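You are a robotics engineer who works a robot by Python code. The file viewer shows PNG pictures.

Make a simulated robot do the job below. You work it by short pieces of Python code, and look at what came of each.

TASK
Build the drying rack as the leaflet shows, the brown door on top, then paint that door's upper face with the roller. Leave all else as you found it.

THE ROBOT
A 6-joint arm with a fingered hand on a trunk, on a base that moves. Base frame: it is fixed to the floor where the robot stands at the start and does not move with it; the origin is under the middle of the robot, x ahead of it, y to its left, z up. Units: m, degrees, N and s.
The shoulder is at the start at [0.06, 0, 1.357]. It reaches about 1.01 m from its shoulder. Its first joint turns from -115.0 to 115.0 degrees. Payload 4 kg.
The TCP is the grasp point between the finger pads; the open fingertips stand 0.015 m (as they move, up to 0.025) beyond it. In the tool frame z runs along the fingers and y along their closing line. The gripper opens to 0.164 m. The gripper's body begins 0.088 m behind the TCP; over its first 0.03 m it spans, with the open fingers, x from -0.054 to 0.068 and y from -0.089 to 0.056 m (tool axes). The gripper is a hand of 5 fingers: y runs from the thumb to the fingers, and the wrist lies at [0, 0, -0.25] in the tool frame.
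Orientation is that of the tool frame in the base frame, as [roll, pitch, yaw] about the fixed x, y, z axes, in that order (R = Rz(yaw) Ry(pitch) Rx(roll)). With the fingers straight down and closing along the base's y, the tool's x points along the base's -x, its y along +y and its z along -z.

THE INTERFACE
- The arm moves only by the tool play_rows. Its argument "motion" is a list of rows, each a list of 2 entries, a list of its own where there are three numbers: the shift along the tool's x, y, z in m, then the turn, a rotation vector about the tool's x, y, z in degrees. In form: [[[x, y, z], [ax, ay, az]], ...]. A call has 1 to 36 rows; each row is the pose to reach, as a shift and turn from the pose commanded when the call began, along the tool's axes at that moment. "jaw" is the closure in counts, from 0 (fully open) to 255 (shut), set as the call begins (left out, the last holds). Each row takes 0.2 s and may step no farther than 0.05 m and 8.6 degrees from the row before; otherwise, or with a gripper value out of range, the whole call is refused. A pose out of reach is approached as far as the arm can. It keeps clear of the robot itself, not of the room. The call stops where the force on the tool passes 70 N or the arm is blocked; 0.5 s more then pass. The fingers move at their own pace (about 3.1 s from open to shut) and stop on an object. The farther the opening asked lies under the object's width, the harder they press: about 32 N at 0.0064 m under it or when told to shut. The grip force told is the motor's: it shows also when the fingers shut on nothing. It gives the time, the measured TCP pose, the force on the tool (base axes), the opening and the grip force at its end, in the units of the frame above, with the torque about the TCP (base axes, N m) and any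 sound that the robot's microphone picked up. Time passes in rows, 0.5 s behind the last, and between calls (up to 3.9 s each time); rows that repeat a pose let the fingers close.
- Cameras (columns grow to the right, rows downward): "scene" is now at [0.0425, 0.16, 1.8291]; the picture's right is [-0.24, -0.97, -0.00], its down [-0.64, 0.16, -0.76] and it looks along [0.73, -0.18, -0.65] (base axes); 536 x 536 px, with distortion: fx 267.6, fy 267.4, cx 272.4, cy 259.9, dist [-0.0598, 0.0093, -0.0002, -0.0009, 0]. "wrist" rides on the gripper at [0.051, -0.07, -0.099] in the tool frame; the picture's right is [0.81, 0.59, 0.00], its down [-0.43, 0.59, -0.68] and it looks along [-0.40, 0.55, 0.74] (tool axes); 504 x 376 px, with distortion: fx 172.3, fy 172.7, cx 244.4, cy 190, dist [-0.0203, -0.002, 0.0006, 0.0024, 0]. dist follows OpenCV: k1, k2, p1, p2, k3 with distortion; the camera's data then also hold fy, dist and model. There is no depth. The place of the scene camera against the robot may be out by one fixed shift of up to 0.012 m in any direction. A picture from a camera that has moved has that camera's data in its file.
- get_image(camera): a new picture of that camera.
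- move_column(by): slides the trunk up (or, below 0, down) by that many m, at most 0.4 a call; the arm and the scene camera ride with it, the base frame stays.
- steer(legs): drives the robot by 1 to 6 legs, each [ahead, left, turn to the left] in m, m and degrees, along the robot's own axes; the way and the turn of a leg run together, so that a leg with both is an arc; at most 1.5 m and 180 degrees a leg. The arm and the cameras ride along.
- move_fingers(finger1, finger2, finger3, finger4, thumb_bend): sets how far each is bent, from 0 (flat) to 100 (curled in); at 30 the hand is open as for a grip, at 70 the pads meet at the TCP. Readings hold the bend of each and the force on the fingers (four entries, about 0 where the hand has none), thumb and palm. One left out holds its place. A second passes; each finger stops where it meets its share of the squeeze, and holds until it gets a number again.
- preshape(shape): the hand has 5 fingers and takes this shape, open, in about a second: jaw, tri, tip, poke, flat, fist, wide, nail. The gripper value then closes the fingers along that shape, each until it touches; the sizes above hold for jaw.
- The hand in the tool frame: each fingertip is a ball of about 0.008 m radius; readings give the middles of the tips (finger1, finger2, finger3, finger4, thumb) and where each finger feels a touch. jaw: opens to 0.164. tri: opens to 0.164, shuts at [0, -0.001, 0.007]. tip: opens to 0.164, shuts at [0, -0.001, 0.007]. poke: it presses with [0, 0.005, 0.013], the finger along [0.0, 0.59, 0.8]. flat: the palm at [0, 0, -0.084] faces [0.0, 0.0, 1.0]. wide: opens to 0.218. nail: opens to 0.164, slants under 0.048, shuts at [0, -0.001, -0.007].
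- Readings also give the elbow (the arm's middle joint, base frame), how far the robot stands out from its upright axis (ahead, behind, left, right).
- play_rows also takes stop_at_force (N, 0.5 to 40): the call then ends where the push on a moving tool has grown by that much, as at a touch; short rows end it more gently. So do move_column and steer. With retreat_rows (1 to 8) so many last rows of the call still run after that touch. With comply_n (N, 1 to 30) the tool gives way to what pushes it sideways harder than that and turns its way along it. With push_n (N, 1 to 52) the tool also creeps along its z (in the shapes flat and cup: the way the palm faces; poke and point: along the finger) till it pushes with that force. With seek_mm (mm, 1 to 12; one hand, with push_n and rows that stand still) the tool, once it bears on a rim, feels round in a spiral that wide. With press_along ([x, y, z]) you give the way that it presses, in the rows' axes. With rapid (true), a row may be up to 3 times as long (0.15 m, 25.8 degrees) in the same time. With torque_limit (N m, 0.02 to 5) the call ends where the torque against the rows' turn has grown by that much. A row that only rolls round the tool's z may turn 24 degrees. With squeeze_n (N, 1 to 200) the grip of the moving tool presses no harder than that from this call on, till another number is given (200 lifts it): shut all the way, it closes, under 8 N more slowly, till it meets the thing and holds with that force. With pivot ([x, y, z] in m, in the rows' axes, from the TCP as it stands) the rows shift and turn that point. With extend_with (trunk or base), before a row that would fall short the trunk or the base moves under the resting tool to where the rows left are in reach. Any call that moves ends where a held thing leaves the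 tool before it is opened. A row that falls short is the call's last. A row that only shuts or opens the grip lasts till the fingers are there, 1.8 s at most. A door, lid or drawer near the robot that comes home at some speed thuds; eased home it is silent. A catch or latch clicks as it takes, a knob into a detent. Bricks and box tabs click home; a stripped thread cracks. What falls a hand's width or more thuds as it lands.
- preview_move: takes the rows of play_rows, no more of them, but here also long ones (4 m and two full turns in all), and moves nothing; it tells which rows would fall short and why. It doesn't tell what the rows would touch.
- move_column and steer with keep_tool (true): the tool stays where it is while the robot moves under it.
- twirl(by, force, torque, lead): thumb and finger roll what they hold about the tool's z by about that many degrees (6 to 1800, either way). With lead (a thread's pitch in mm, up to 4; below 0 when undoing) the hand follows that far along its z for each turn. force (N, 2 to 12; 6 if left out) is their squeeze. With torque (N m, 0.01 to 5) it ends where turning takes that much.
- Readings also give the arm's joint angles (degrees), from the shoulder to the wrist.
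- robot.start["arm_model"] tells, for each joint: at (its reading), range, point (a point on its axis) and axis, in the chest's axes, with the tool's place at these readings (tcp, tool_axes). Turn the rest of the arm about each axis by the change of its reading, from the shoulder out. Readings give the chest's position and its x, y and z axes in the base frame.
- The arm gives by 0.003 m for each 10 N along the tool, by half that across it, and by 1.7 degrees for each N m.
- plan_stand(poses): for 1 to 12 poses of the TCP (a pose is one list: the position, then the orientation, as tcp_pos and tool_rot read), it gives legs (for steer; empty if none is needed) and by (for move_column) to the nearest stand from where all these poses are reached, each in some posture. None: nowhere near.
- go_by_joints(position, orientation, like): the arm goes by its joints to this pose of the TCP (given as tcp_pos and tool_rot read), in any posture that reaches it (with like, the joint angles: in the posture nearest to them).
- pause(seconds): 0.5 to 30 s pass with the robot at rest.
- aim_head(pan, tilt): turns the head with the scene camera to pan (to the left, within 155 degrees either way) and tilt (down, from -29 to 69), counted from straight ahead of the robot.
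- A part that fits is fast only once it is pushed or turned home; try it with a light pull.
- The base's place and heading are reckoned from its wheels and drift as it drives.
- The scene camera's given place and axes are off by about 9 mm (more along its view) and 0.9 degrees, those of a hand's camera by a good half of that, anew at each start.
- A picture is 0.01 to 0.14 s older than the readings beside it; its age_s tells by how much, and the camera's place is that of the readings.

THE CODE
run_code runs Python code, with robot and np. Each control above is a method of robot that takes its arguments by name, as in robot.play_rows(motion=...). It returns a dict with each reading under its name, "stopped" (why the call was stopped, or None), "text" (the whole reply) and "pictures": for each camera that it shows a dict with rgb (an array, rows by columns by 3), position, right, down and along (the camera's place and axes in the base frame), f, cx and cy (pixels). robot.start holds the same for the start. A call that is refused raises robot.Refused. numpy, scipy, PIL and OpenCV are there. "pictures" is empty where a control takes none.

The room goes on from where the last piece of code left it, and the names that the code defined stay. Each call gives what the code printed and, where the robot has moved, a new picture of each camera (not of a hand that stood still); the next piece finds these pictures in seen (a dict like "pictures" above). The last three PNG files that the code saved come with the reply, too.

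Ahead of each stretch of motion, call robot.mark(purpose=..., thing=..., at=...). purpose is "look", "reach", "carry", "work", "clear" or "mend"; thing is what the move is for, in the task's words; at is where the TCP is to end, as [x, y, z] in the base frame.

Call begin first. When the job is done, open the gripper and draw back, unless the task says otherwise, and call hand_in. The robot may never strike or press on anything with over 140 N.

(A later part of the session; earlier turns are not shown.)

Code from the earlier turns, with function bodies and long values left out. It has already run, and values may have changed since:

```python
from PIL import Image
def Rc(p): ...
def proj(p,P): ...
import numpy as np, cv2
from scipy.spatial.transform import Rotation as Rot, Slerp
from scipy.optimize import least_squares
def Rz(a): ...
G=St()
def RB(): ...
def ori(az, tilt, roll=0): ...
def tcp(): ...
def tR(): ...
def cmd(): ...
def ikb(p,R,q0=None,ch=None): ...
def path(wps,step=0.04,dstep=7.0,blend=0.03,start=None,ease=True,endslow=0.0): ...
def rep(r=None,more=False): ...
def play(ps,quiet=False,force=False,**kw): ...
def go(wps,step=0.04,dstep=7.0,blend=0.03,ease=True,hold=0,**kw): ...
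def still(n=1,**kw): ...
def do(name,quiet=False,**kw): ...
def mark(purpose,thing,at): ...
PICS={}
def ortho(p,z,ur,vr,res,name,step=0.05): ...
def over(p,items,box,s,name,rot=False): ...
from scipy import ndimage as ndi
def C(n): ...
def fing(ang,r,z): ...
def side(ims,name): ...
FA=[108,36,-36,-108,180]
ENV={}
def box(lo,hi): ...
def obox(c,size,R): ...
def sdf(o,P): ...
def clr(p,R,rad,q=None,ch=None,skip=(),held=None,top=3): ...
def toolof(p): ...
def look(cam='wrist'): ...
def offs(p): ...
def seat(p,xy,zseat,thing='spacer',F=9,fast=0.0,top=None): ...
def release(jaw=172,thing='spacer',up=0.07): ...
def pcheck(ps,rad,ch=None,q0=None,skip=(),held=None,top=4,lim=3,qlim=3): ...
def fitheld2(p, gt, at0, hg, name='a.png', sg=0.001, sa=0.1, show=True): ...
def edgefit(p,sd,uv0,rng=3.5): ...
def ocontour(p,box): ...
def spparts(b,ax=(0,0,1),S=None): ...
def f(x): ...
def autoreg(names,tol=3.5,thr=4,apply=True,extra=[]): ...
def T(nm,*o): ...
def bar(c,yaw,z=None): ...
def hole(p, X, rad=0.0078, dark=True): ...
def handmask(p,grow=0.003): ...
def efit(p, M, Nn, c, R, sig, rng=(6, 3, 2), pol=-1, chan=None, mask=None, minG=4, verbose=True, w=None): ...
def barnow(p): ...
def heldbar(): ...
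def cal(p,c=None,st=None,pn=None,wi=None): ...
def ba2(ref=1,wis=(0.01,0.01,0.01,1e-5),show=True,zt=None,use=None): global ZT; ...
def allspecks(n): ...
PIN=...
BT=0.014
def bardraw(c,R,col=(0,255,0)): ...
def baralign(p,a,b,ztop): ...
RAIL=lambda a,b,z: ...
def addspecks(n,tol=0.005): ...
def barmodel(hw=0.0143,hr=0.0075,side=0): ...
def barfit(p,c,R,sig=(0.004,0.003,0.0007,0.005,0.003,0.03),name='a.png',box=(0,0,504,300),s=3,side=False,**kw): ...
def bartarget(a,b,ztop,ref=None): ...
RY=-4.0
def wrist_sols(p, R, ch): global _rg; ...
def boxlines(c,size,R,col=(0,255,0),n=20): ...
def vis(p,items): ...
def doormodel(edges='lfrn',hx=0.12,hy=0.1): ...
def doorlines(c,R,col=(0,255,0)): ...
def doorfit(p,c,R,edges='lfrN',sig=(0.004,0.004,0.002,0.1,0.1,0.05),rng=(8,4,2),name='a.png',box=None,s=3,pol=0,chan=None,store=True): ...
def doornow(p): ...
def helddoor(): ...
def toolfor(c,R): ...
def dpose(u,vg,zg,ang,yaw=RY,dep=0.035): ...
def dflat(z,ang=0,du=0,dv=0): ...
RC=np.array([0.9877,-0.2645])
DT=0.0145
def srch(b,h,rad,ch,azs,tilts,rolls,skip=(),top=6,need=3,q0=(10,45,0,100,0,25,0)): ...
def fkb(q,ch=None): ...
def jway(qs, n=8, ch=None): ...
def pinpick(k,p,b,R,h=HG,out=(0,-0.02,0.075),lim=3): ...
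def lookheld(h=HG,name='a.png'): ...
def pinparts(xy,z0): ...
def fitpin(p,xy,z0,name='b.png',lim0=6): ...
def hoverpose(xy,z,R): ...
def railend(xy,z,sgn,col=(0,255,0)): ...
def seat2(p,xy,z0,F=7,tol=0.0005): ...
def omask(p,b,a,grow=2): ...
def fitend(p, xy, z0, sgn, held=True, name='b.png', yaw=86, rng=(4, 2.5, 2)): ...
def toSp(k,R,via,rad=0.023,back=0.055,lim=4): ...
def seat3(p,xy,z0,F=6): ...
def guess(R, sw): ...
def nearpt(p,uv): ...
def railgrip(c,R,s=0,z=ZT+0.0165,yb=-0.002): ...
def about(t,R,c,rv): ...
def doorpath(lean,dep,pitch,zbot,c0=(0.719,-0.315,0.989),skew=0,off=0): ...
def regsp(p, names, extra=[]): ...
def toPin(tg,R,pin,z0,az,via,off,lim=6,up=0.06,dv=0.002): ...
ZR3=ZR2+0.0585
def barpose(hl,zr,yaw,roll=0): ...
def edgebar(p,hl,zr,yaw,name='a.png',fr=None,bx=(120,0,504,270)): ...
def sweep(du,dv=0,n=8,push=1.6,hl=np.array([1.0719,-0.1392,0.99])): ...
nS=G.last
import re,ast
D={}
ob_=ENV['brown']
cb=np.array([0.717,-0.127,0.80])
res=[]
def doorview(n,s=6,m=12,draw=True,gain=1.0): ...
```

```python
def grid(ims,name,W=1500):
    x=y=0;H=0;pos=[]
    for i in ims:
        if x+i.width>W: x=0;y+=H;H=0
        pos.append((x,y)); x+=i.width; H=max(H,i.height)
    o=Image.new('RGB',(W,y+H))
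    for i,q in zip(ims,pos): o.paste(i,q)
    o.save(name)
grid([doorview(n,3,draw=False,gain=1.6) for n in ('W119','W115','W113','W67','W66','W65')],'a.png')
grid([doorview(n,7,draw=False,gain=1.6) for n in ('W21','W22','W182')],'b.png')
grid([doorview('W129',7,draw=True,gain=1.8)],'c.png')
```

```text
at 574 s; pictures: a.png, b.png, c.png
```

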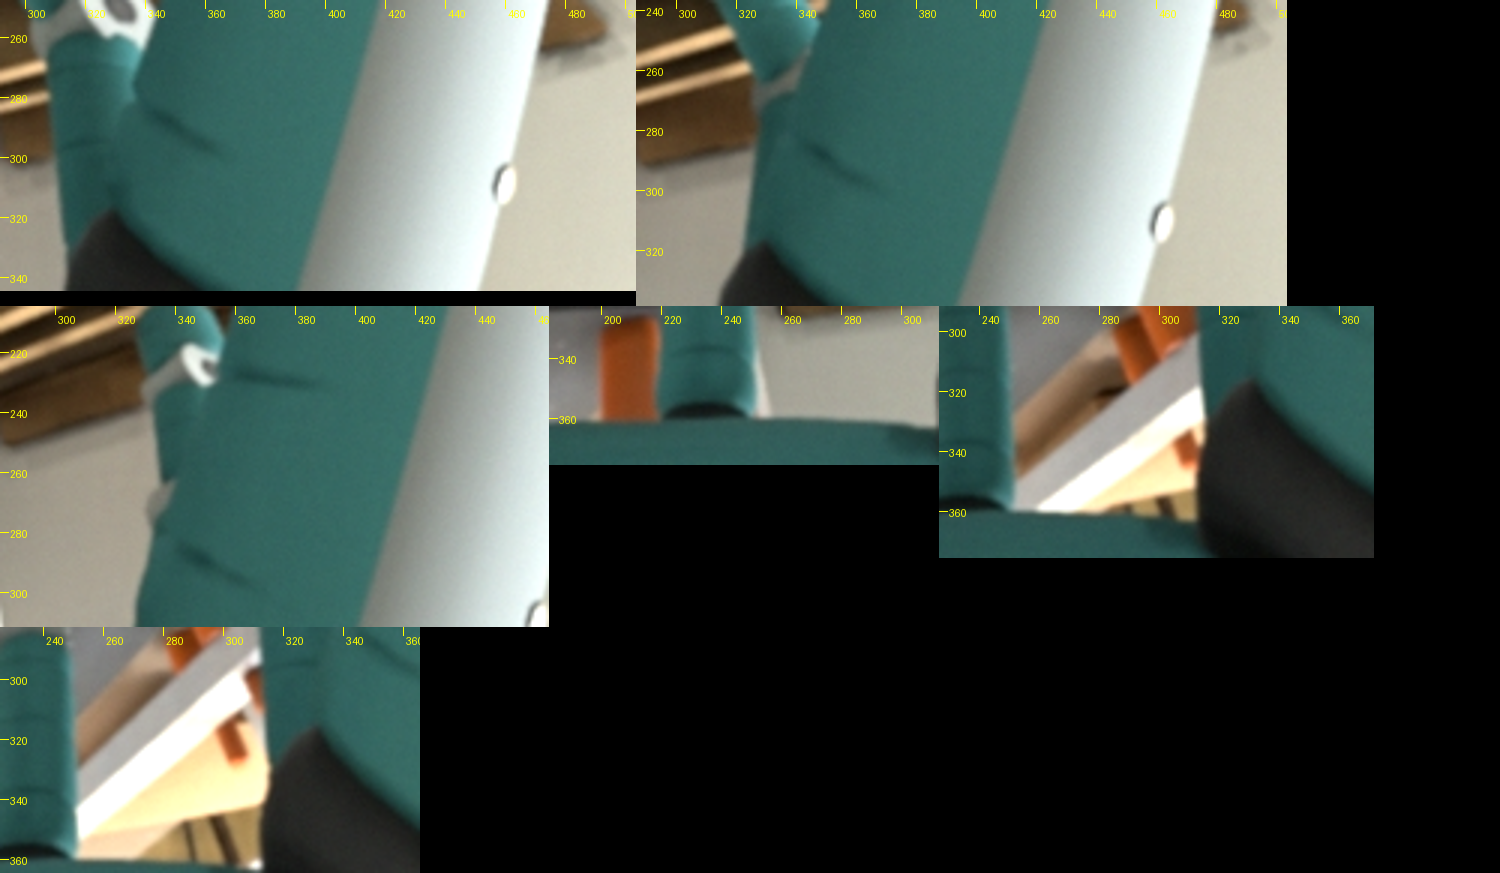

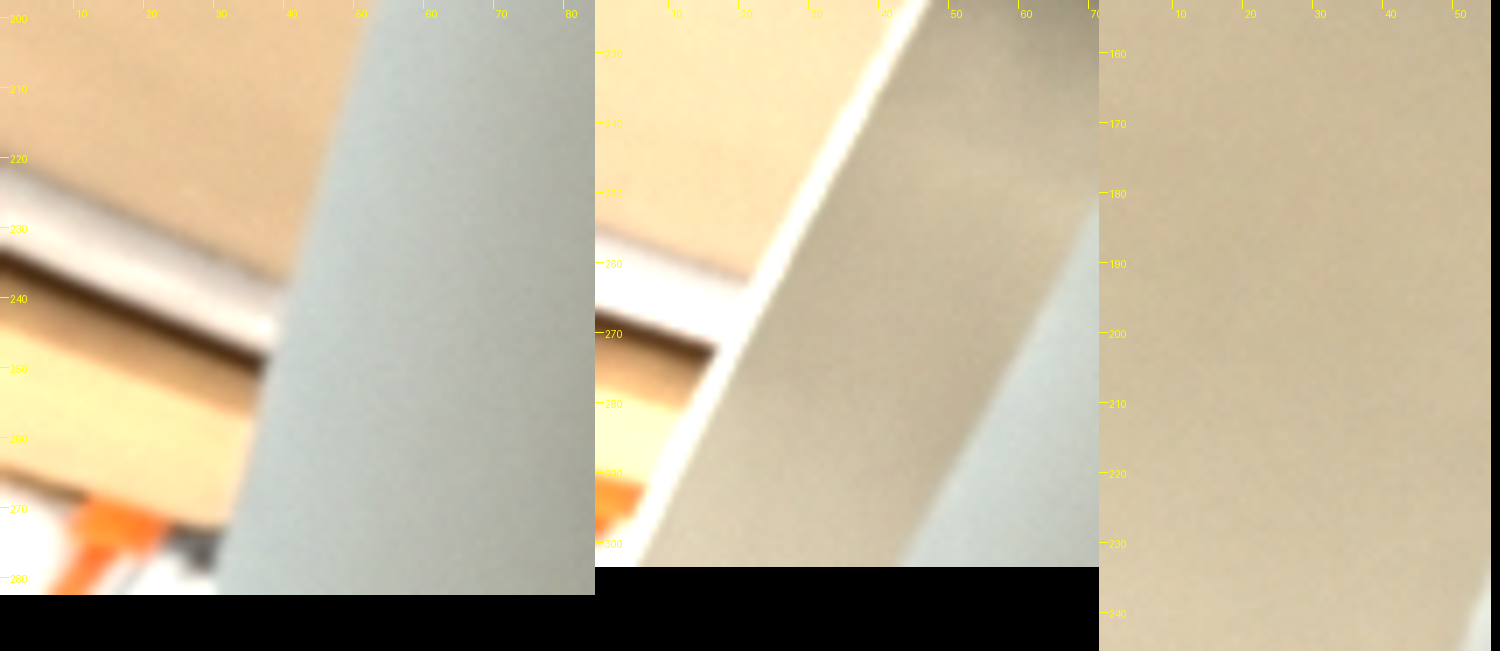

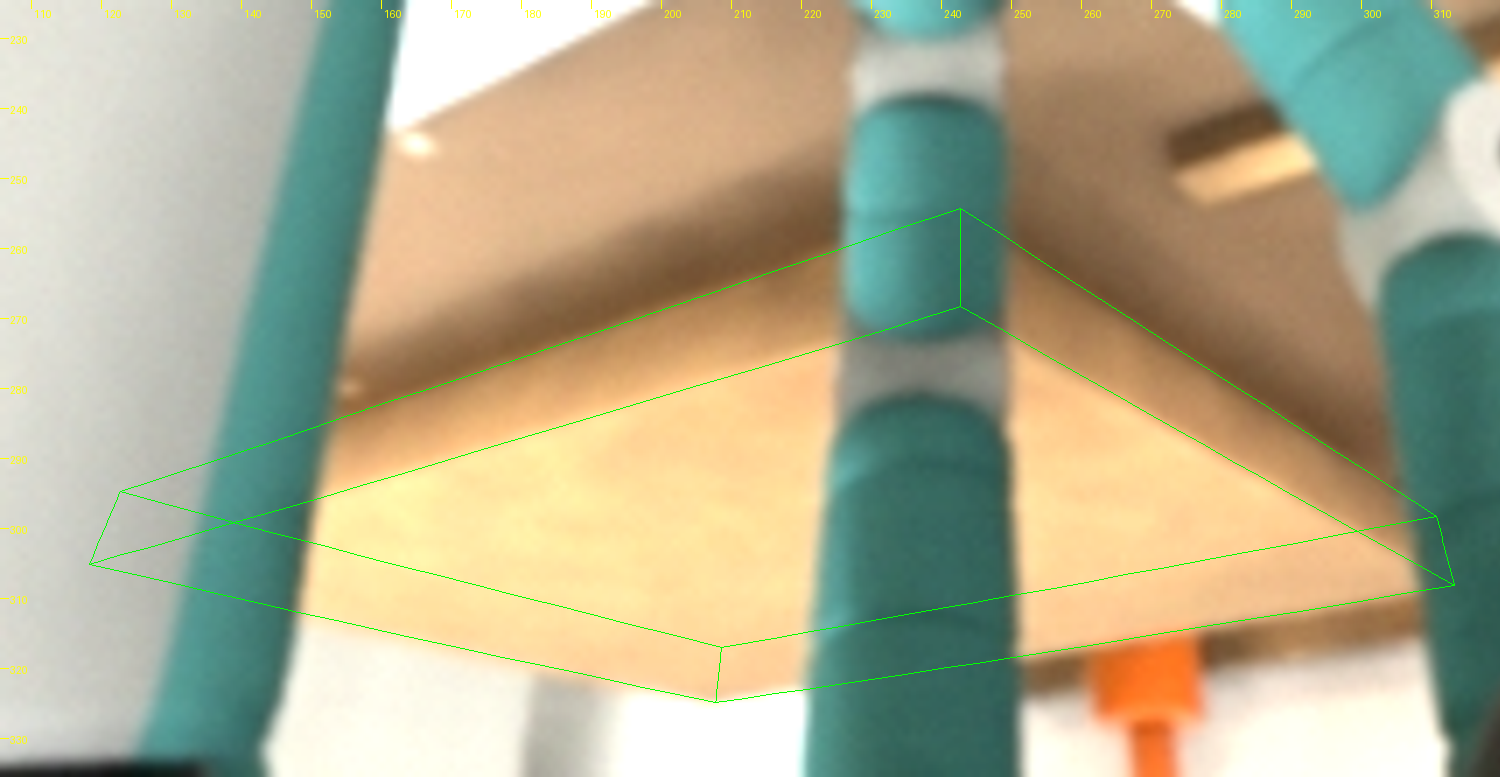

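```python
def fitrect(names,c0,yaw0,hx=0.12,hy=0.1,show=True):
    # joint fit of the top face's outline (centre, z, yaw, half sizes) in several pictures
    x=np.array([*c0,yaw0,hx,hy],float); S=np.linspace(-0.95,0.95,40)
    U=np.r_[np.c_[S*0-1,S],np.c_[S*0+1,S],np.c_[S,S*0-1],np.c_[S,S*0+1]]; Nn=np.repeat([[-1,0],[1,0],[0,-1],[0,1]],40,0)
    def pts(x,dn=0): return (np.c_[U*x[4:6]+Nn*dn,np.zeros(160)]@Rz(x[3]).T)+x[:3]
    for k in (4,2.5,2):
        D=[]
        for n in names:
            q=C(n); P=pts(x); g=cv2.GaussianBlur(q['rgb'][...,0].astype(np.float32),(0,0),0.6); H,W=g.shape
            uv=proj(q,P); T=np.c_[-Nn[:,1],Nn[:,0],np.zeros(160)]@Rz(x[3]).T; tt=proj(q,P+T*1e-4)-uv; nn=np.c_[tt[:,1],-tt[:,0]]; nn/=np.linalg.norm(nn,axis=1,keepdims=True); nn*=np.sign(((proj(q,pts(x,1e-4))-uv)*nn).sum(1))[:,None]
            z=(P-q['position'])@Rc(q); t=np.arange(-k-1,k+1.01,0.25); XY=uv[:,None]+nn[:,None]*t[None,:,None]
            ok=(XY[...,0].min(1)>1)&(XY[...,0].max(1)<W-2)&(XY[...,1].min(1)>1)&(XY[...,1].max(1)<H-2)&(z[:,2]>0.5*np.hypot(z[:,0],z[:,1]))
            if q['cam']=='wrist': ok&=ndi.map_coordinates(handmask(q,0.002),[XY[...,1],XY[...,0]],order=0,mode='nearest').max(1)==0
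            N3=np.c_[Nn,np.zeros(160)]@Rz(x[3]).T; ok&=((q['position']-P)*N3).sum(1)<0
            pr=ndi.map_coordinates(g,[XY[...,1],XY[...,0]],order=3,mode='nearest'); gr=-np.gradient(pr,axis=1)*4
            i=gr.argmax(1); ok&=(i>2)&(i<len(t)-3)&(gr.max(1)>5)
            ww=np.clip(gr-0.6*gr.max(1,keepdims=True),0,None)*(np.abs(t[None]-t[i][:,None])<2); ts=(ww*t).sum(1)/(ww.sum(1)+1e-9)
            D.append((q,ok,(uv+nn*ts[:,None])[ok],nn[ok]))
        f=lambda y:np.concatenate([((proj(q,pts(y)[ok])-E)*nn).sum(1) for q,ok,E,nn in D if ok.any()]+[(y-[*c0,yaw0,hx,hy])/[.02,.02,.004,3,.01,.01]])
        s=least_squares(f,x,loss='soft_l1',f_scale=0.5,x_scale=[1e-3]*3+[.1,1e-3,1e-3]); x=s.x
    if show: print(x.round(4),'rms %.2f'%np.sqrt((s.fun**2).mean()),[(n,np.bincount(np.nonzero(d[1])[0]//40,minlength=4).tolist()) for n,d in zip(names,D)])
    return x
c=[]
for n in PICS:
    q=C(n)
    if q['cam']!='wrist' : continue
    P=np.array([[u,v,0.823] for u in(0.62,0.82) for v in(-0.227,-0.027)]); z=(P-q['position'])@Rc(q); uv=proj(q,P)
    k=((z[:,2]>0.5*np.hypot(z[:,0],z[:,1]))&(uv[:,0]>0)&(uv[:,0]<504)&(uv[:,1]>0)&(uv[:,1]<376))
    if k.sum()>=2 and np.linalg.norm(q['position']-cb)<0.42: c.append((n,int(k.sum()),q['position'].round(2).tolist()))
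print(c)
xb=fitrect([a[0] for a in c]+[nS],[0.717,-0.127,0.823],0)
print(fitrect([nS],[0.717,-0.127,0.823],0))
```

```text
[('W10', 4, [0.55, -0.08, 1.04]), ('W62', 3, [0.67, -0.12, 1.21]), ('W90', 2, [0.93, -0.42, 0.96]), ('W92', 4, [0.76, -0.48, 0.97]), ('W94', 4, [0.77, -0.47, 1.02]), ('W100', 4, [0.72, -0.49, 0.96]), ('W105', 4, [0.6, -0.48, 0.98]), ('W112', 2, [0.83, -0.46, 1.01]), ('W127', 3, [0.85, -0.11, 1.19]), ('W128', 4, [0.93, 0.06, 0.94]), ('W129', 4, [0.94, 0.11, 0.89]), ('W130', 4, [0.82, 0.09, 1.03]), ('W145', 2, [0.92, -0.41, 1.02]), ('W149', 3, [0.56, -0.23, 1.01]), ('W152', 2, [0.61, -0.22, 0.97])]
[ 0.7165 -0.128   0.8233  0.5141  0.1204  0.1   ] rms 0.42 [('W10', [0, 23, 14, 25]), ('W62', [9, 40, 40, 28]), ('W90', [0, 0, 0, 21]), ('W92', [0, 0, 0, 0]), ('W94', [0, 0, 0, 0]), ('W100', [0, 0, 0, 0]), ('W105', [0, 0, 0, 0]), ('W112', [0, 0, 0, 0]), ('W127', [17, 0, 24, 34]), ('W128', [0, 0, 15, 0]), ('W129', [7, 0, 8, 0]), ('W130', [1, 15, 13, 0]), ('W145', [0, 0, 0, 11]), ('W149', [0, 25, 21, 18]), ('W152', [0, 36, 28, 8]), ('S192', [0, 40, 40, 40])]
[ 0.7178 -0.1272  0.823   0.7439  0.1202  0.0998] rms 0.09 [('S192', [0, 40, 40, 40])]
[ 0.7178 -0.1272  0.823   0.7439  0.1202  0.0998]
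at 574 s; pictures: none, as the robot has not moved
```

```python
cD=np.array([0.7175,-0.1275,0.823]); yD=0.6
def fingerpts(i,r):
    z=np.interp(r,[0.09,0.0938,0.1,0.1047,0.1096,0.1126,0.115,0.118],[0.007,0.0054,0.0025,0.0001,-0.0035,-0.006,-0.008,-0.0105])
    tip=fing(FA[i],r,z); lam=np.radians(np.interp(r,[0.09,0.118],[15,30])); di=fing(FA[i],r-0.026*np.sin(lam),z-0.026*np.cos(lam))
    return np.array(tip),np.array(di)
def dgap(t,R,i,r,c=cD,y=yD):
    a,b=fingerpts(i,r); P=t+np.array([a+(b-a)*s for s in np.linspace(0,1,27)])@R.T
    o=obox(c-[0,0,DT/2],[0.24,0.2,DT],Rz(y)); d=sdf(o,P)-0.008; k=d.argmin(); L=(P[0]-c)@Rz(y)
    return round(d[k]*1e3,1),int(k),(L*1e3).round(1).tolist()
for th_,du,dz in ((6,-0.040,-0.0137),(7,-0.042,-0.0157),(8,-0.044,-0.0177)):
    R=ori(yD,th_,108); t=cD+Rz(yD)@[du,0,dz]; print(th_,t.round(4))
    for i in range(5): print('  ',i,dgap(t,R,i,0.118),dgap(t,R,i,0.114) if i in(2,4) else '')
R=ori(yD,7,108); t=cD+Rz(yD)@[-0.042,0,-0.0157]
q,e=ikb(t,R,[0,20,0,120,0,30,-100]); print(q.round(0),e)
for dz in (0,0.06):
    Rp=ori(RY,7,108); tp_=np.r_[RC[:2],ZR3+DT+dz]+Rz(RY)@[-0.042,0,-0.0157]; q,e=ikb(tp_,Rp,[0,30,0,80,0,60,-100]); print(q.round(0),e,clr(tp_,Rp,0.117,q,top=5))
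print(clr(t,R,0.117,skip=('brown',),top=5))
```

```text
6 [ 0.6775 -0.1279  0.8093]
   0 (np.float64(2.9), 19, [-136.0, -69.4, -13.2]) 
   1 (np.float64(2.9), 19, [-136.0, 69.4, -13.2]) 
   2 (np.float64(2.9), 6, [-4.8, 112.2, 0.6]) (np.float64(-1.8), 7, [-5.7, 108.4, -2.9])
   3 (np.float64(1.1), 0, [76.3, 0.0, 9.1]) 
   4 (np.float64(2.9), 6, [-4.8, -112.2, 0.6]) (np.float64(-1.8), 7, [-5.7, -108.4, -2.9])
7 [ 0.6755 -0.1279  0.8073]
   0 (np.float64(3.9), 23, [-138.0, -69.4, -16.9]) 
   1 (np.float64(3.9), 23, [-138.0, 69.4, -16.9]) 
   2 (np.float64(2.2), 7, [-7.1, 112.2, -0.8]) (np.float64(-2.5), 8, [-7.9, 108.4, -4.3])
   3 (np.float64(1.1), 0, [73.8, 0.0, 9.1]) 
   4 (np.float64(2.2), 7, [-7.1, -112.2, -0.8]) (np.float64(-2.5), 8, [-7.9, -108.4, -4.3])
8 [ 0.6735 -0.128   0.8053]
   0 (np.float64(5.1), 26, [-140.0, -69.4, -20.6]) 
   1 (np.float64(5.1), 26, [-140.0, 69.4, -20.6]) 
   2 (np.float64(1.5), 8, [-9.4, 112.2, -2.2]) (np.float64(-3.1), 9, [-10.1, 108.4, -5.7])
   3 (np.float64(1.1), 0, [71.4, 0.0, 9.1]) 
   4 (np.float64(1.5), 8, [-9.4, -112.2, -2.2]) (np.float64(-3.1), 9, [-10.1, -108.4, -5.7])
[-21.  25.   0. 133.  -9.  15. -79.] 3.1041831171714e-05
[  -0.   36.    0.   81.   -1.   56. -104.] 1.4020880591923833e-06 [(17.8, 'railF3', 'tip3'), (38.1, 'railN3', 'tip1'), (39.7, 'doorL2', 'tip1'), (51.1, 'NR3', 'tip4'), (51.9, 'NL3', 'tip2')]
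[  -0.   33.    0.   77.   -0.   63. -104.] 2.905230770800701e-06 [(69.7, 'railN3', 'tip1'), (77.8, 'railF3', 'tip3'), (78.0, 'NR3', 'tip4'), (78.7, 'NL3', 'tip2'), (85.5, 'sill', 'tip3')]
[(10.9, 'table', 'tip0'), (19.9, 'table2', 'tip0'), (46.0, 'stand1', 'tip4'), (82.6, 'doorL1', 'tip3'), (82.8, 'stripR', 'tip3')]
at 574 s; pictures: none, as the robot has not moved
```

```python
RT=ori(yD,7,108); gT=cD+Rz(yD)@[-0.040,0,-0.0157]; t,Rr=cmd()
sl=Slerp([0,1],Rot.from_matrix([Rr,RT]))
ps=path([(t+[-0.003,0,0.045],Rr),(np.array([0.74,-0.165,1.04]),sl(0.55).as_matrix()),(np.array([0.685,-0.135,0.95]),sl(0.9).as_matrix()),(gT+[0,0,0.04],RT)],step=0.04,blend=0.025,dstep=8)
pcheck(ps[2:],0.118,lim=8)
mark('clear','rail',t+[0,0,0.045]); still(3,jaw=184,quiet=True)
mark('reach','brown door',gT); play(ps[:3],quiet=True) if False else None
play(ps,jaw=60,quiet=True) if False else None
# fingers keep opening while the hand leaves the rail: check the first rows with them half open
pcheck(ps[:4],[0.118,0.06,0.06,0.118,0.06],lim=0,skip=('railN3',))
play(ps,jaw=0,squeeze_n=30,quiet=True)
do('move_fingers',finger1=0,finger2=0,finger3=0,finger4=0,thumb_bend=0)
p=look(); nW=G.last; pS=look('scene'); nS=G.last
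cd_,Rd_=doorfit(p,cD,Rz(yD),edges='lfrN',sig=(0.004,0.004,0.001,0.003,0.003,0.02),box=(0,0,504,376),s=2)
over(pS,[],(200,215,350,400),5,'b.png')
```

```text
n 17 maxerr 0.0 qmin [-21.   4.   0.  82.  -6.  21. -82.] qmax [ -2.  30.   0. 133.  -2.  68.  -0.] end [-21.  19.   0. 133.  -6.  21. -82.] dq 6
  clear [(20.0, 'brown', 'tip0', 16), (39.0, 'NL3', 'tip1', 2), (50.9, 'table', 'tip0', 16), (54.5, 'railN3', 'tip1', 2)]
n 4 maxerr 0.0 qmin [-3. 26.  0. 78. -3. 66. -6.] qmax [-1. 35.  0. 88. -2. 69.  5.] end [-3. 26.  0. 88. -3. 66. -6.] dq 6
  clear [(24.6, 'NL3', 'tip0', 0), (26.9, 'NR3', 'tip3', 0), (45.8, 'doorL2', 'tip1', 0), (68.7, 'NL2', 'tip0', 0)]
t 581.9 tcp [ 0.6755 -0.1284  0.846 ] d [-2.  -0.5 -1.3] F [-0.6  0.1  0.4] T [0.03 0.01 0.03] w 0.1274 gf 0.2 ff [0.1, 0.0, 0.1, 0.0, 0.0, 0.0] stop None
    mean force: [0.15, 0.03, 0.52]
    bend: [0.0, 3.0, 2.0, 0.0, 0.0]
    fingertips: [[0.1176, -0.0383, -0.015], [0.0689, 0.0947, -0.0104], [-0.069, 0.0947, -0.01], [-0.1121, -0.0369, -0.0116], [-0.0004, -0.1189, -0.0134]]
    joint angles: [-21.1, 18.8, 0.0, 133.8, -7.2, 20.9, -81.0]
    robot x, y, heading: [0.2581, -0.2126, 6.4]
    chest position: [0.2601, -0.2108, 1.1142]
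    stops so far: 1
efit n 167 rms 0.52 shift [-0.3 -1.9  2.3] turn [0.26 0.27 0.07]
door [ 0.7172 -0.1294  0.8253] xyz [0.26 0.27 0.67]
at 582 s; pictures: scene, wrist, a.png, b.png
```

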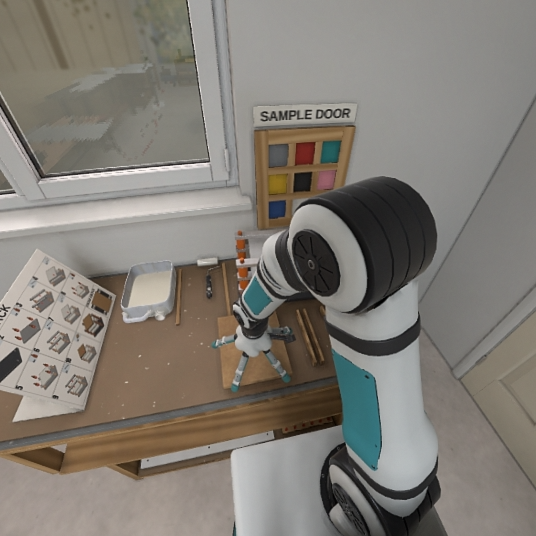

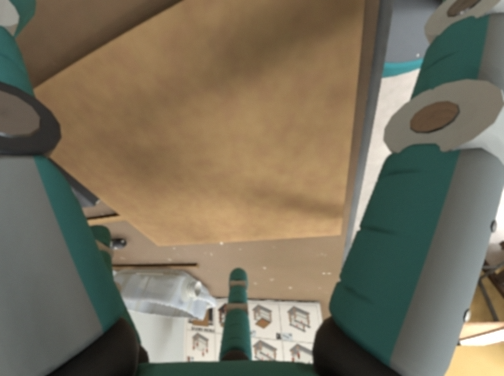

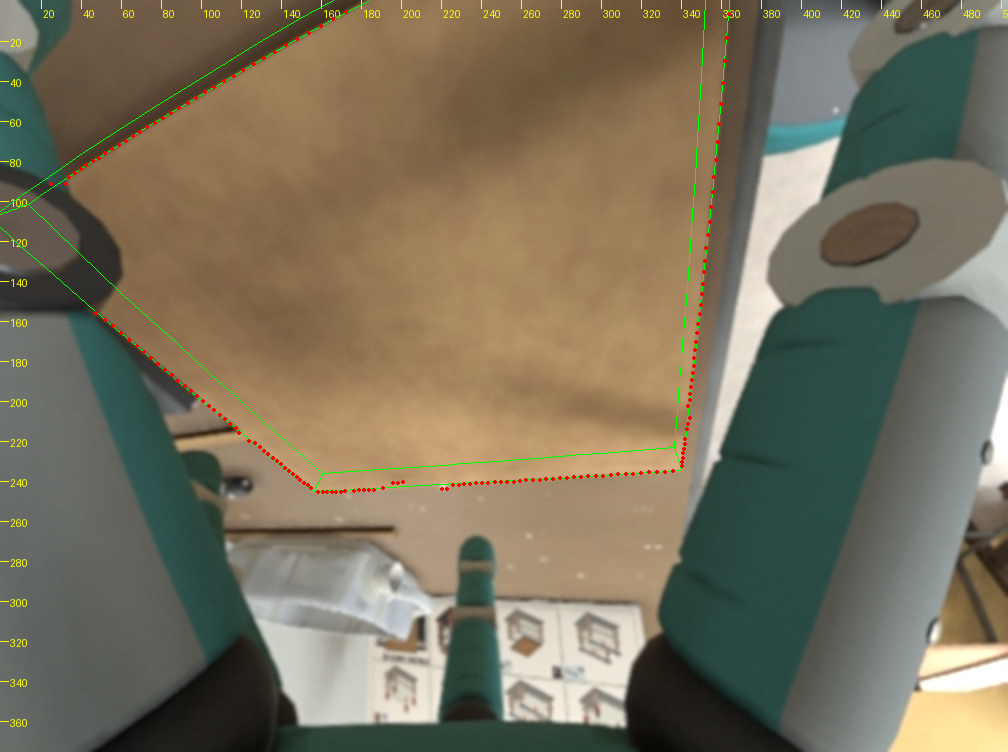

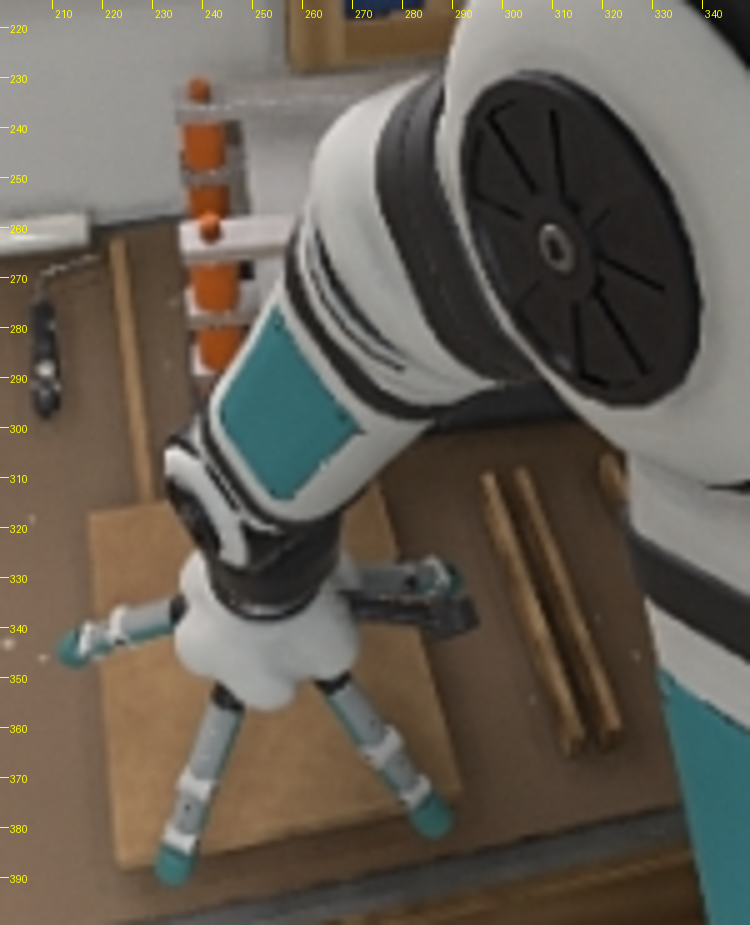

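```python
o=offs(p); print(o.round(4),Rot.from_matrix(toolof(p)[1]@RT.T).as_rotvec(degrees=True).round(2))
cD2=np.array([0.7173,-0.1290,0.8245]); gT=cD2+Rz(yD)@[-0.040,0,-0.0157]
go([(gT+o+[0,0,0.018],RT)],step=0.012,quiet=True)
r=go([(gT+o,RT)],step=0.004,ease=False,stop_at_force=3.0); print(np.array(G.r['fingertips']).round(4),G.r['bend'])
p=look(); cd_,Rd_=doorfit(p,cD2,Rz(yD),edges='lfrn',sig=(0.004,0.004,0.002,0.003,0.003,0.02),box=(0,0,504,376),s=2)
tp,Rt=toolof(p); print((((np.array(G.r['fingertips'])@Rt.T+tp)-cd_)@Rd_*1e3).round(1))
```

```text
[0.0023 0.0011 0.0007] [-0.16 -0.17 -0.09]
t 584.5 tcp [ 0.6778 -0.1284  0.8084] d [-1.9 -0.2 -1.1] F [-0.6 -0.4 -0.1] T [0.02 0.02 0.03] w 0.1266 gf 0.5 ff [0.0, 0.4, 0.2, 0.1, 0.0, 0.1] stop None
    touch: [-, [0.0542, 0.0827, -0.0261], -, -, -]
    joints allow a turn about the tool's z of: [250.0, -90.0]
    stops so far: 1
[[ 0.1158 -0.0387 -0.0148]
 [ 0.0687  0.0942 -0.0113]
 [-0.0687  0.0948 -0.0109]
 [-0.1121 -0.0369 -0.0116]
 [-0.0004 -0.1189 -0.0134]] [0.0, 0.0, 0.0, 0.0, 0.0]
efit n 65 rms 0.54 shift [-1.4  0.9  0.2] turn [-0.04 -0.39 -0.19]
door [ 0.7158 -0.1281  0.8247] xyz [-0.04 -0.39  0.41]
[[-135.2  -75.5  -12.7]
 [-132.2   65.5  -16. ]
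 [  -2.9  109.5   -1.1]
 [  79.3   -1.7    9.5]
 [  -0.4 -114.8    2. ]]
at 585 s; pictures: scene, wrist, a.png
```

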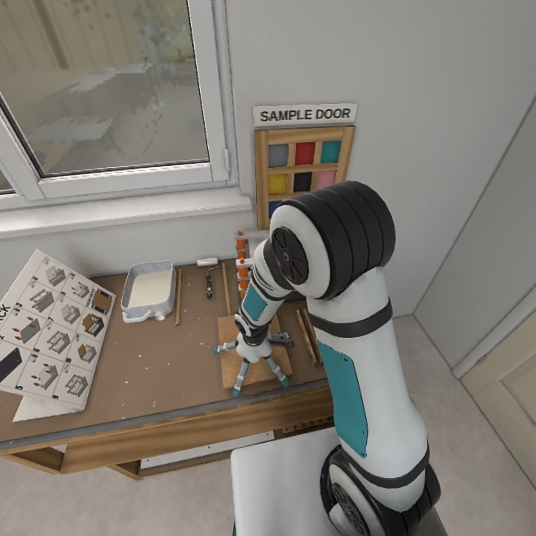

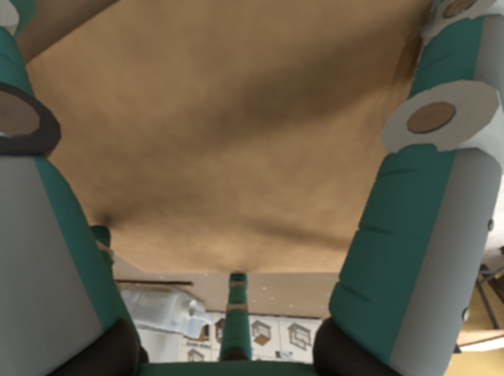

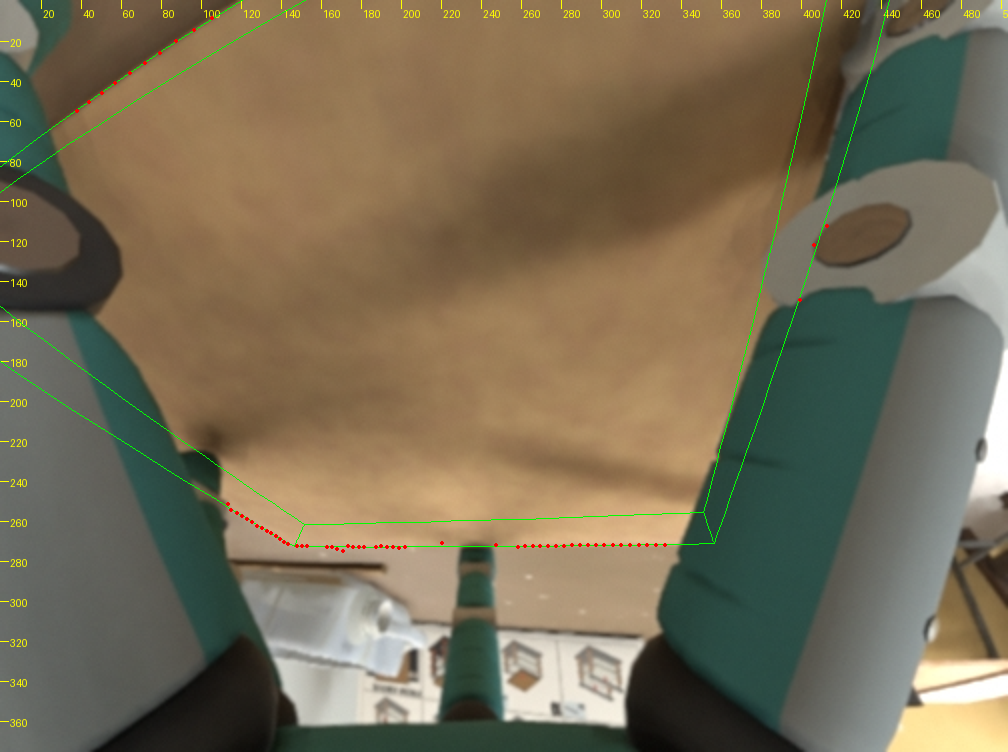

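```python
mark('reach','brown door',tcp())
do('move_fingers',finger3=30,thumb_bend=30)
p=look(); cd_,Rd_=doorfit(p,cd_,Rd_,edges='lfrn',sig=(0.002,0.004,0.002,0.003,0.003,0.02),box=(0,0,504,376),s=2)
tp,Rt=toolof(p); print((((np.array(G.r['fingertips'])@Rt.T+tp)-cd_)@Rd_*1e3).round(1))
```

```text
t 585.6 tcp [ 0.6784 -0.1295  0.8122] d [-1.2 -1.2  2.7] F [ 0.2 -6.1 12. ] T [ 0.57 -0.28 -0.19] w 0.1129 gf 9.9 ff [1.3, 0.1, 8.0, 0.1, 10.0, 0.1] stop None
    mean force: [0.06, -3.27, 6.73]
    bend: [0.0, 8.0, 3.0, 0.0, 0.0]
    fingertips: [[0.1171, -0.0377, -0.0156], [0.0671, 0.0936, -0.0102], [-0.0693, 0.095, -0.0101], [-0.1121, -0.0369, -0.0116], [0.0007, -0.0833, 0.0101]]
    touch: [[0.0998, -0.0362, -0.0227], -, [-0.0674, 0.0951, -0.0052], -, [-0.0015, -0.0773, -0.0012]]
    joint angles: [-20.6, 24.3, 0.0, 133.2, -7.8, 15.1, -80.7]
    robot x, y, heading: [0.2581, -0.2127, 6.3]
    chest position: [0.2611, -0.2108, 1.1137]
    stops so far: 1
efit n 53 rms 1.06 shift [ 2.1 10.8  6.1] turn [ 0.04 -0.01  0.73]
door [ 0.7178 -0.1172  0.8307] xyz [-0.01 -0.4   1.14]
[[-140.3  -83.4  -15.4]
 [-131.3   56.9  -18.2]
 [  -2.7   98.9   -1.1]
 [  76.8  -14.2    9.7]
 [ -13.3  -91.9  -24.8]]
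at 586 s; pictures: scene, wrist, a.png
```

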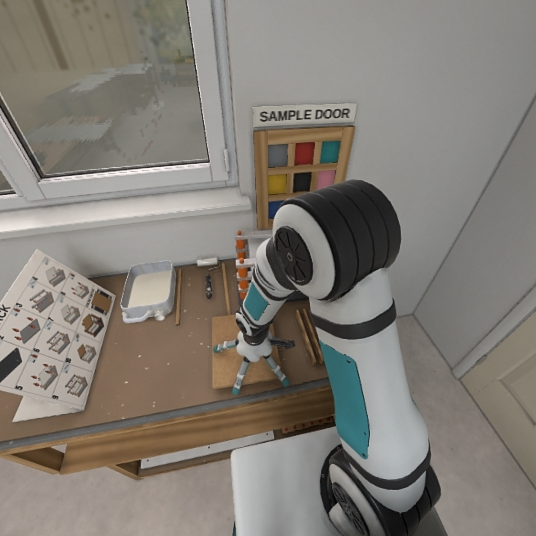

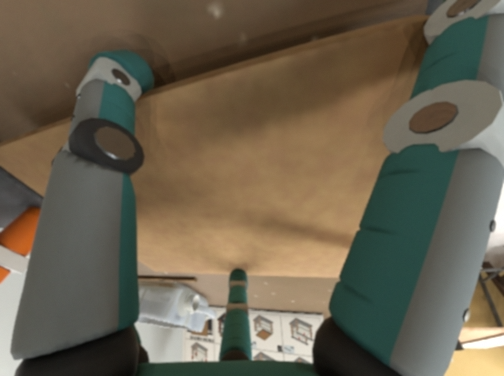

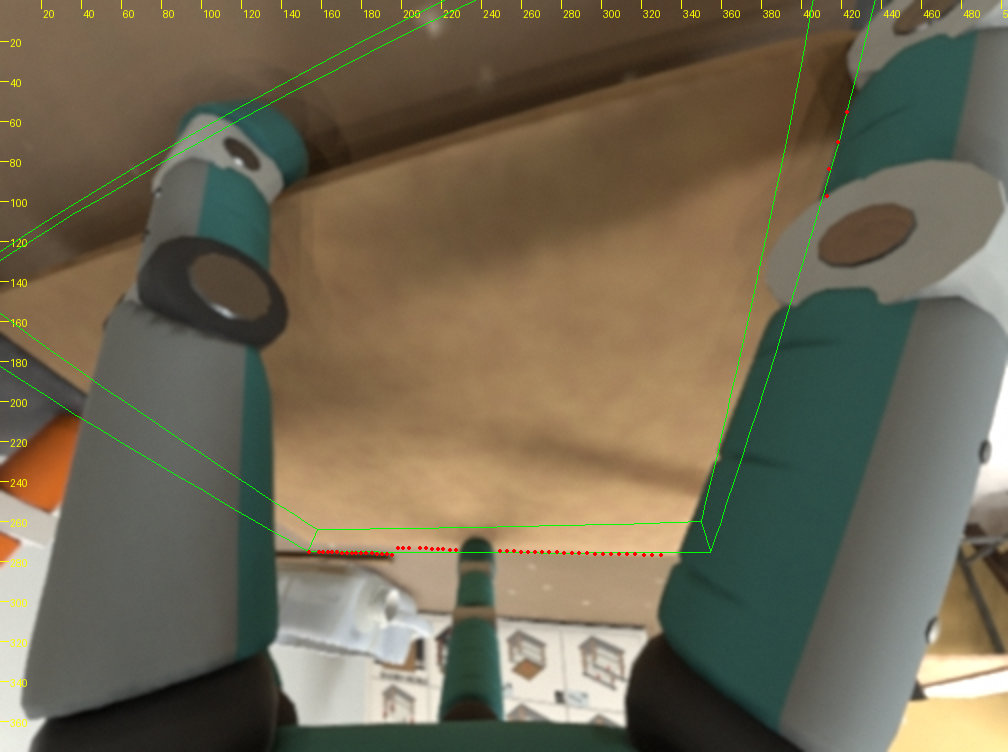

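```python
nW=G.last; pS=look('scene'); nS=G.last
xs=fitrect([nS],[0.7175,-0.10,0.823],0.6); 
cs_,Rs_=doorfit(pS,np.array([xs[0],xs[1],0.823]),Rz(xs[3]),edges='lfrnL',sig=(0.004,0.004,0.001,0.03,0.03,0.02),rng=(3,2,2),box=(195,300,310,405),s=8,name='b.png')
cd_,Rd_=doorfit(p,cs_,Rs_,edges='lfrn',sig=(0.004,0.004,0.002,0.02,0.02,0.02),box=(0,0,504,376),s=2)
tp,Rt=toolof(p); print((((np.array(G.r['fingertips'])@Rt.T+tp)-cd_)@Rd_*1e3).round(1))
for a in ([0.0998,-0.0362,-0.0227],[-0.0674,0.0951,-0.0052],[-0.0015,-0.0773,-0.0012]): print((tcp()+tR()@a).round(4))
```

```text
[ 0.7177 -0.1039  0.823  -2.1986  0.1201  0.0999] rms 0.67 [('S198', [0, 28, 29, 39])]
efit n 230 rms 0.91 shift [-0.2  0.4 -0.4] turn [-2.22 -1.81 -0.18]
door [ 0.7175 -0.1035  0.8226] xyz [-2.22 -1.82 -2.34]
efit n 82 rms 0.85 shift [ 5.5 -2.2  6.9] turn [ 0.66  0.03 -0.44]
door [ 0.7227 -0.1057  0.8298] xyz [-1.54 -1.81 -2.78]
[[-138.9 -104.2  -13.9]
 [-139.6   36.4  -12.9]
 [ -13.7   86.7    2.6]
 [  73.5  -20.9    8.3]
 [ -11.9 -103.7  -26.4]]
[ 0.5931 -0.1958  0.8227]
[ 0.7109 -0.018   0.8231]
[ 0.7041 -0.2024  0.8161]
at 586 s; pictures: b.png, a.png
```

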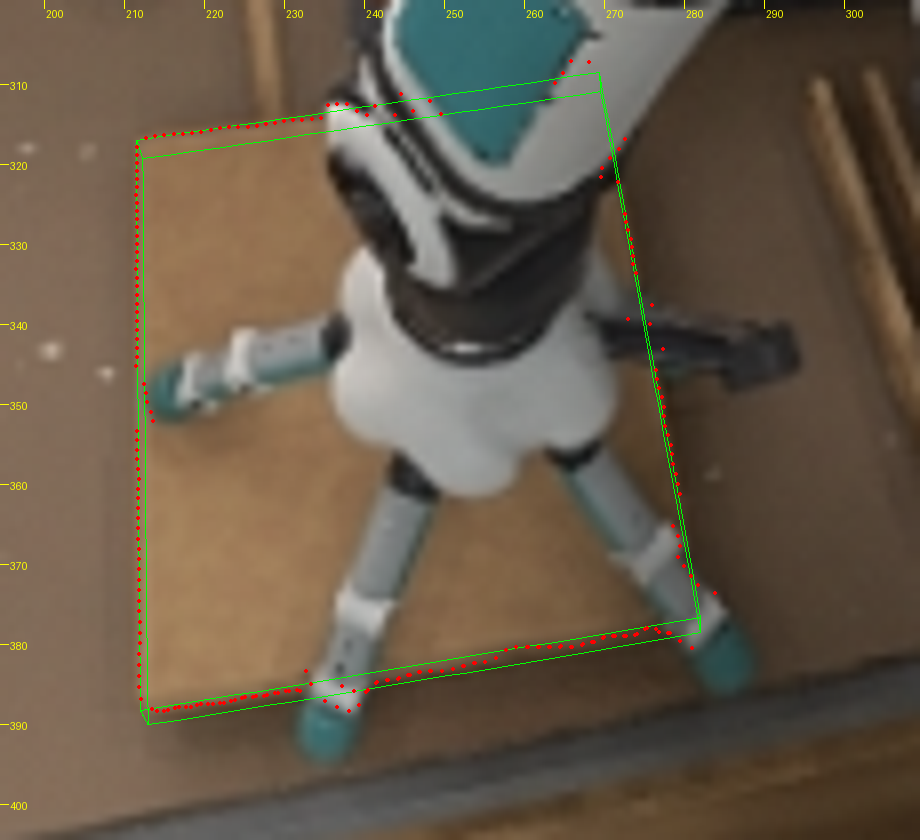

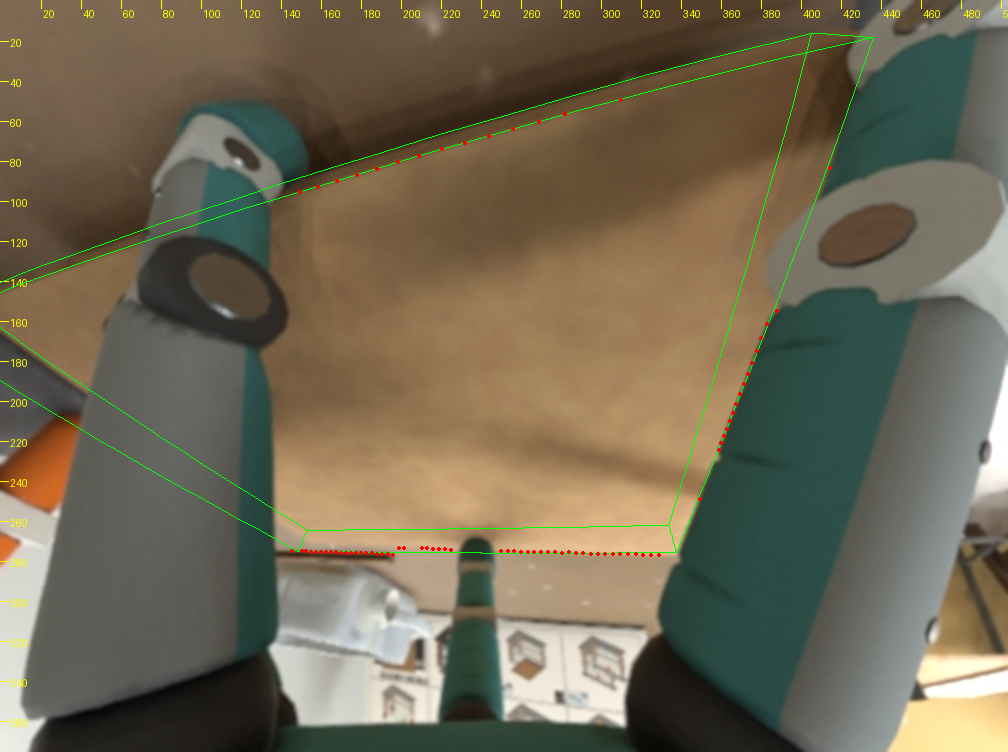

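```python
cD=np.array([0.7177,-0.1039,0.823]); yD=-2.2
ENV['brown']=obox(cD-[0,0,DT/2],[0.24,0.2,DT],Rz(yD))
ENV['table']=box([0.58,-0.4845,0.775],[1.149,0.637,0.789]); ENV['table2']=box([0.565,-0.535,0.74],[1.173,0.668,0.780])
# front edges of hardboard and bench from the scene picture
q=C('S192'); im=ortho(q,0.789,(0.52,0.66),(-0.32,0.05),0.0004,'a.png',step=0.02)
for pitch in (0,6,12,18):
    R=ori(0,90-pitch,108)
    for lift in (0,0.006):
        o=[]
        for utip in (0.575,0.585,0.595,0.605):
            r=0.030; tipl=R@np.array(fing(FA[0],r,0.007)); t=np.array([utip,-0.104,0.8085-0.008+lift])-tipl*[1,0,1]
            o.append(clr(t,R,r,skip=('brown',),top=1)[0][0])
        print(pitch,lift,o)
print(R.round(2), [ (R@np.array(fing(a,0.03,0.007))).round(3) for a in FA])
```

```text
0 0 [1.0, -3.9, -7.6, -13.1]
0 0.006 [5.9, 0.9, -3.5, -7.1]
6 0 [1.5, -1.9, -6.3, -10.7]
6 0.006 [6.3, 2.4, -1.1, -4.7]
12 0 [1.9, -1.5, -4.9, -8.3]
12 0.006 [6.8, 3.9, 1.1, -2.3]
18 0 [2.4, -1.2, -3.5, -5.8]
18 0.006 [7.2, 4.8, 2.5, 0.2]
[[-0.29 -0.1   0.95]
 [-0.31  0.95  0.  ]
 [-0.9  -0.29 -0.31]] [array([-0.001, -0.018, -0.025]), array([-0.001,  0.018, -0.025]), array([0.01 , 0.029, 0.007]), array([0.016, 0.   , 0.026]), array([ 0.01 , -0.029,  0.007])]
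at 586 s; pictures: a.png
```

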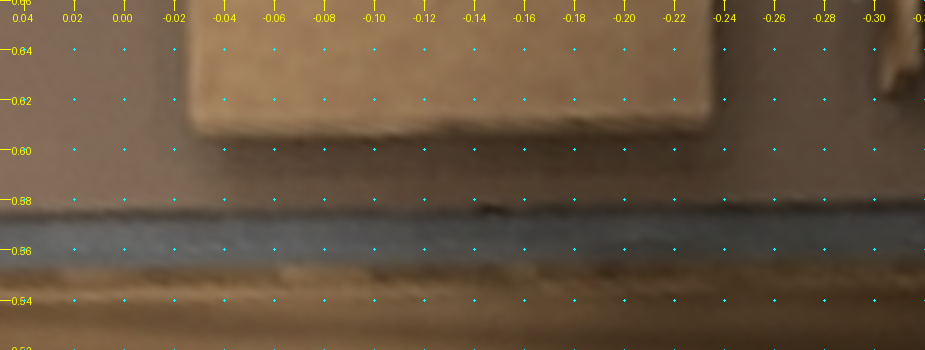

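```python
ENV['table']=box([0.578,-0.4845,0.775],[1.149,0.637,0.789]); ENV['table2']=box([0.559,-0.535,0.74],[1.173,0.668,0.780])
RH=ori(0,-8,108); f4=np.array([-0.1121,-0.0369,-0.0116]); hook=lambda u,z:np.array([u,-0.105,z])-RH@f4
t,Rr=cmd()
ps=path([(t+[0,0,0.03],Rr),(hook(0.854,0.845),RH),(hook(0.854,0.8165),RH)],step=0.025,blend=0.012)
pcheck(ps[3:],0.118,lim=-2); print(hook(0.854,0.8165),[ (hook(0.854,0.8165)+RH@np.array(fing(a,0.118,-0.011))).round(3).tolist() for a in FA])
mark('mend','brown door',hook(0.854,0.8165))
do('move_fingers',finger3=0,thumb_bend=0,quiet=True); rep()
play(ps); p=look(); pS=look('scene'); nS=G.last; xs=fitrect([nS],[0.7177,-0.104,0.823],-2.2)
```

```text
n 4 maxerr 0.0 qmin [-19.  28.   0. 110.   2.  38. -93.] qmax [-19.  36.   0. 118.   4.  44. -91.] end [-19.  36.   0. 110.   4.  42. -93.] dq 7
  clear [(4.4, 'brown', 'tip4', 3), (20.1, 'table', 'tip3', 3), (29.1, 'stripR', 'tip3', 3), (29.1, 'table2', 'tip3', 3)]
[ 0.7355 -0.1045  0.8214] [[0.643, -0.174, 0.846], [0.643, -0.035, 0.846], [0.773, 0.008, 0.827], [0.854, -0.105, 0.816], [0.773, -0.217, 0.827]]
t 586.5 tcp [ 0.6784 -0.1289  0.8111] d [-1.2 -0.6  1.6] F [ 0.5 -0.9  6.3] T [ 0.48 -0.04 -0.25] w 0.1271 gf 4.1 ff [2.4, 0.0, 5.4, 0.0, 0.0, 0.1] stop None
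    mean force: [-0.46, -2.23, 7.86]
    touch: [[0.0994, -0.0345, -0.0252], -, [-0.0701, 0.0975, -0.0072], -, -]
    stops so far: 1
t 587.5 tcp [ 0.6796 -0.1295  0.8203] d [-55.9 -24.9  -1.1] F [ 0.   1.1 -0.3] T [-0.01 -0.01 -0.02] w 0.127 gf 0.1 ff [0.0, 0.0, 0.1, 0.1, 0.0, 0.0] stop stopped in row 3: the held thing left the tool; the commanded pose is now the measured one
    joints allow a turn about the tool's z of: [250.0, -90.0]
    stops so far: 1
    stopped in row 3: the held thing left the tool; the commanded pose is now the measured one
[ 0.7178 -0.1041  0.823  -2.1655  0.12    0.1   ] rms 0.64 [('S200', [0, 24, 28, 36])]
at 587 s; pictures: scene, wrist
```

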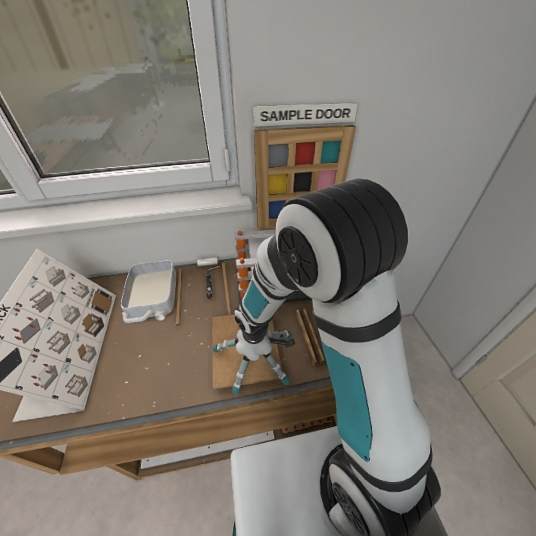

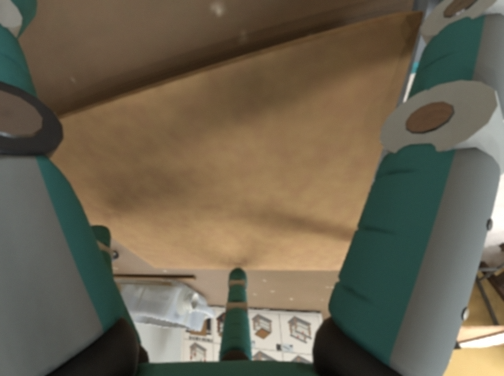

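```python
t,Rr=cmd()
ps=path([(t+[0.004,0.002,0.018],Rr),(hook(0.854,0.845),RH),(hook(0.854,0.8165),RH)],step=0.025,blend=0.012)
pcheck(ps[1:],0.118,lim=0)
play(ps); assert abs(np.array(G.r['force'])).max()<3
mark('work','brown door',hook(0.807,0.8165))
ps=path([(hook(0.807,0.8165),RH)],step=0.009); play(ps)
p=look(); pS=look('scene'); nS=G.last; xs=fitrect([nS],[0.678,-0.104,0.823],-2.2)
over(pS,vis(pS,doorlines(np.array(xs[:3]),Rz(xs[3]))),(190,295,320,420),7,'a.png')
```

```text
n 6 maxerr 0.0 qmin [-20.  22.   0. 110.  -5.  22. -93.] qmax [-18.  36.   0. 130.   4.  44. -84.] end [-18.  36.   0. 110.   4.  42. -93.] dq 9
  clear [(4.4, 'brown', 'tip4', 5), (20.1, 'table', 'tip3', 5), (29.1, 'stripR', 'tip3', 5), (29.1, 'table2', 'tip3', 5)]
t 589.1 tcp [ 0.7349 -0.1041  0.8242] d [-0.6  0.4  2.8] F [-0.4 -0.5  0.2] T [0.   0.02 0.01] w 0.1271 gf 0.0 ff [0.1, 0.0, 0.0, 0.1, 0.0, 0.0] stop None
    joints allow a turn about the tool's z of: [260.0, -80.0]
    stops so far: 1
t 591.2 tcp [ 0.6871 -0.1063  0.8233] d [-1.4 -1.7  1.9] F [0.2 0.3 0.1] T [0.02 0.03 0.  ] w 0.1271 gf 0.1 ff [0.0, 0.1, 0.0, 0.1, 0.0, 0.0] stop None
    joints allow a turn about the tool's z of: [260.0, -80.0]
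    stops so far: 1
[ 0.6769 -0.1046  0.823  -2.4202  0.1197  0.0999] rms 0.67 [('S202', [0, 31, 37, 36])]
at 591 s; pictures: scene, wrist, a.png
```

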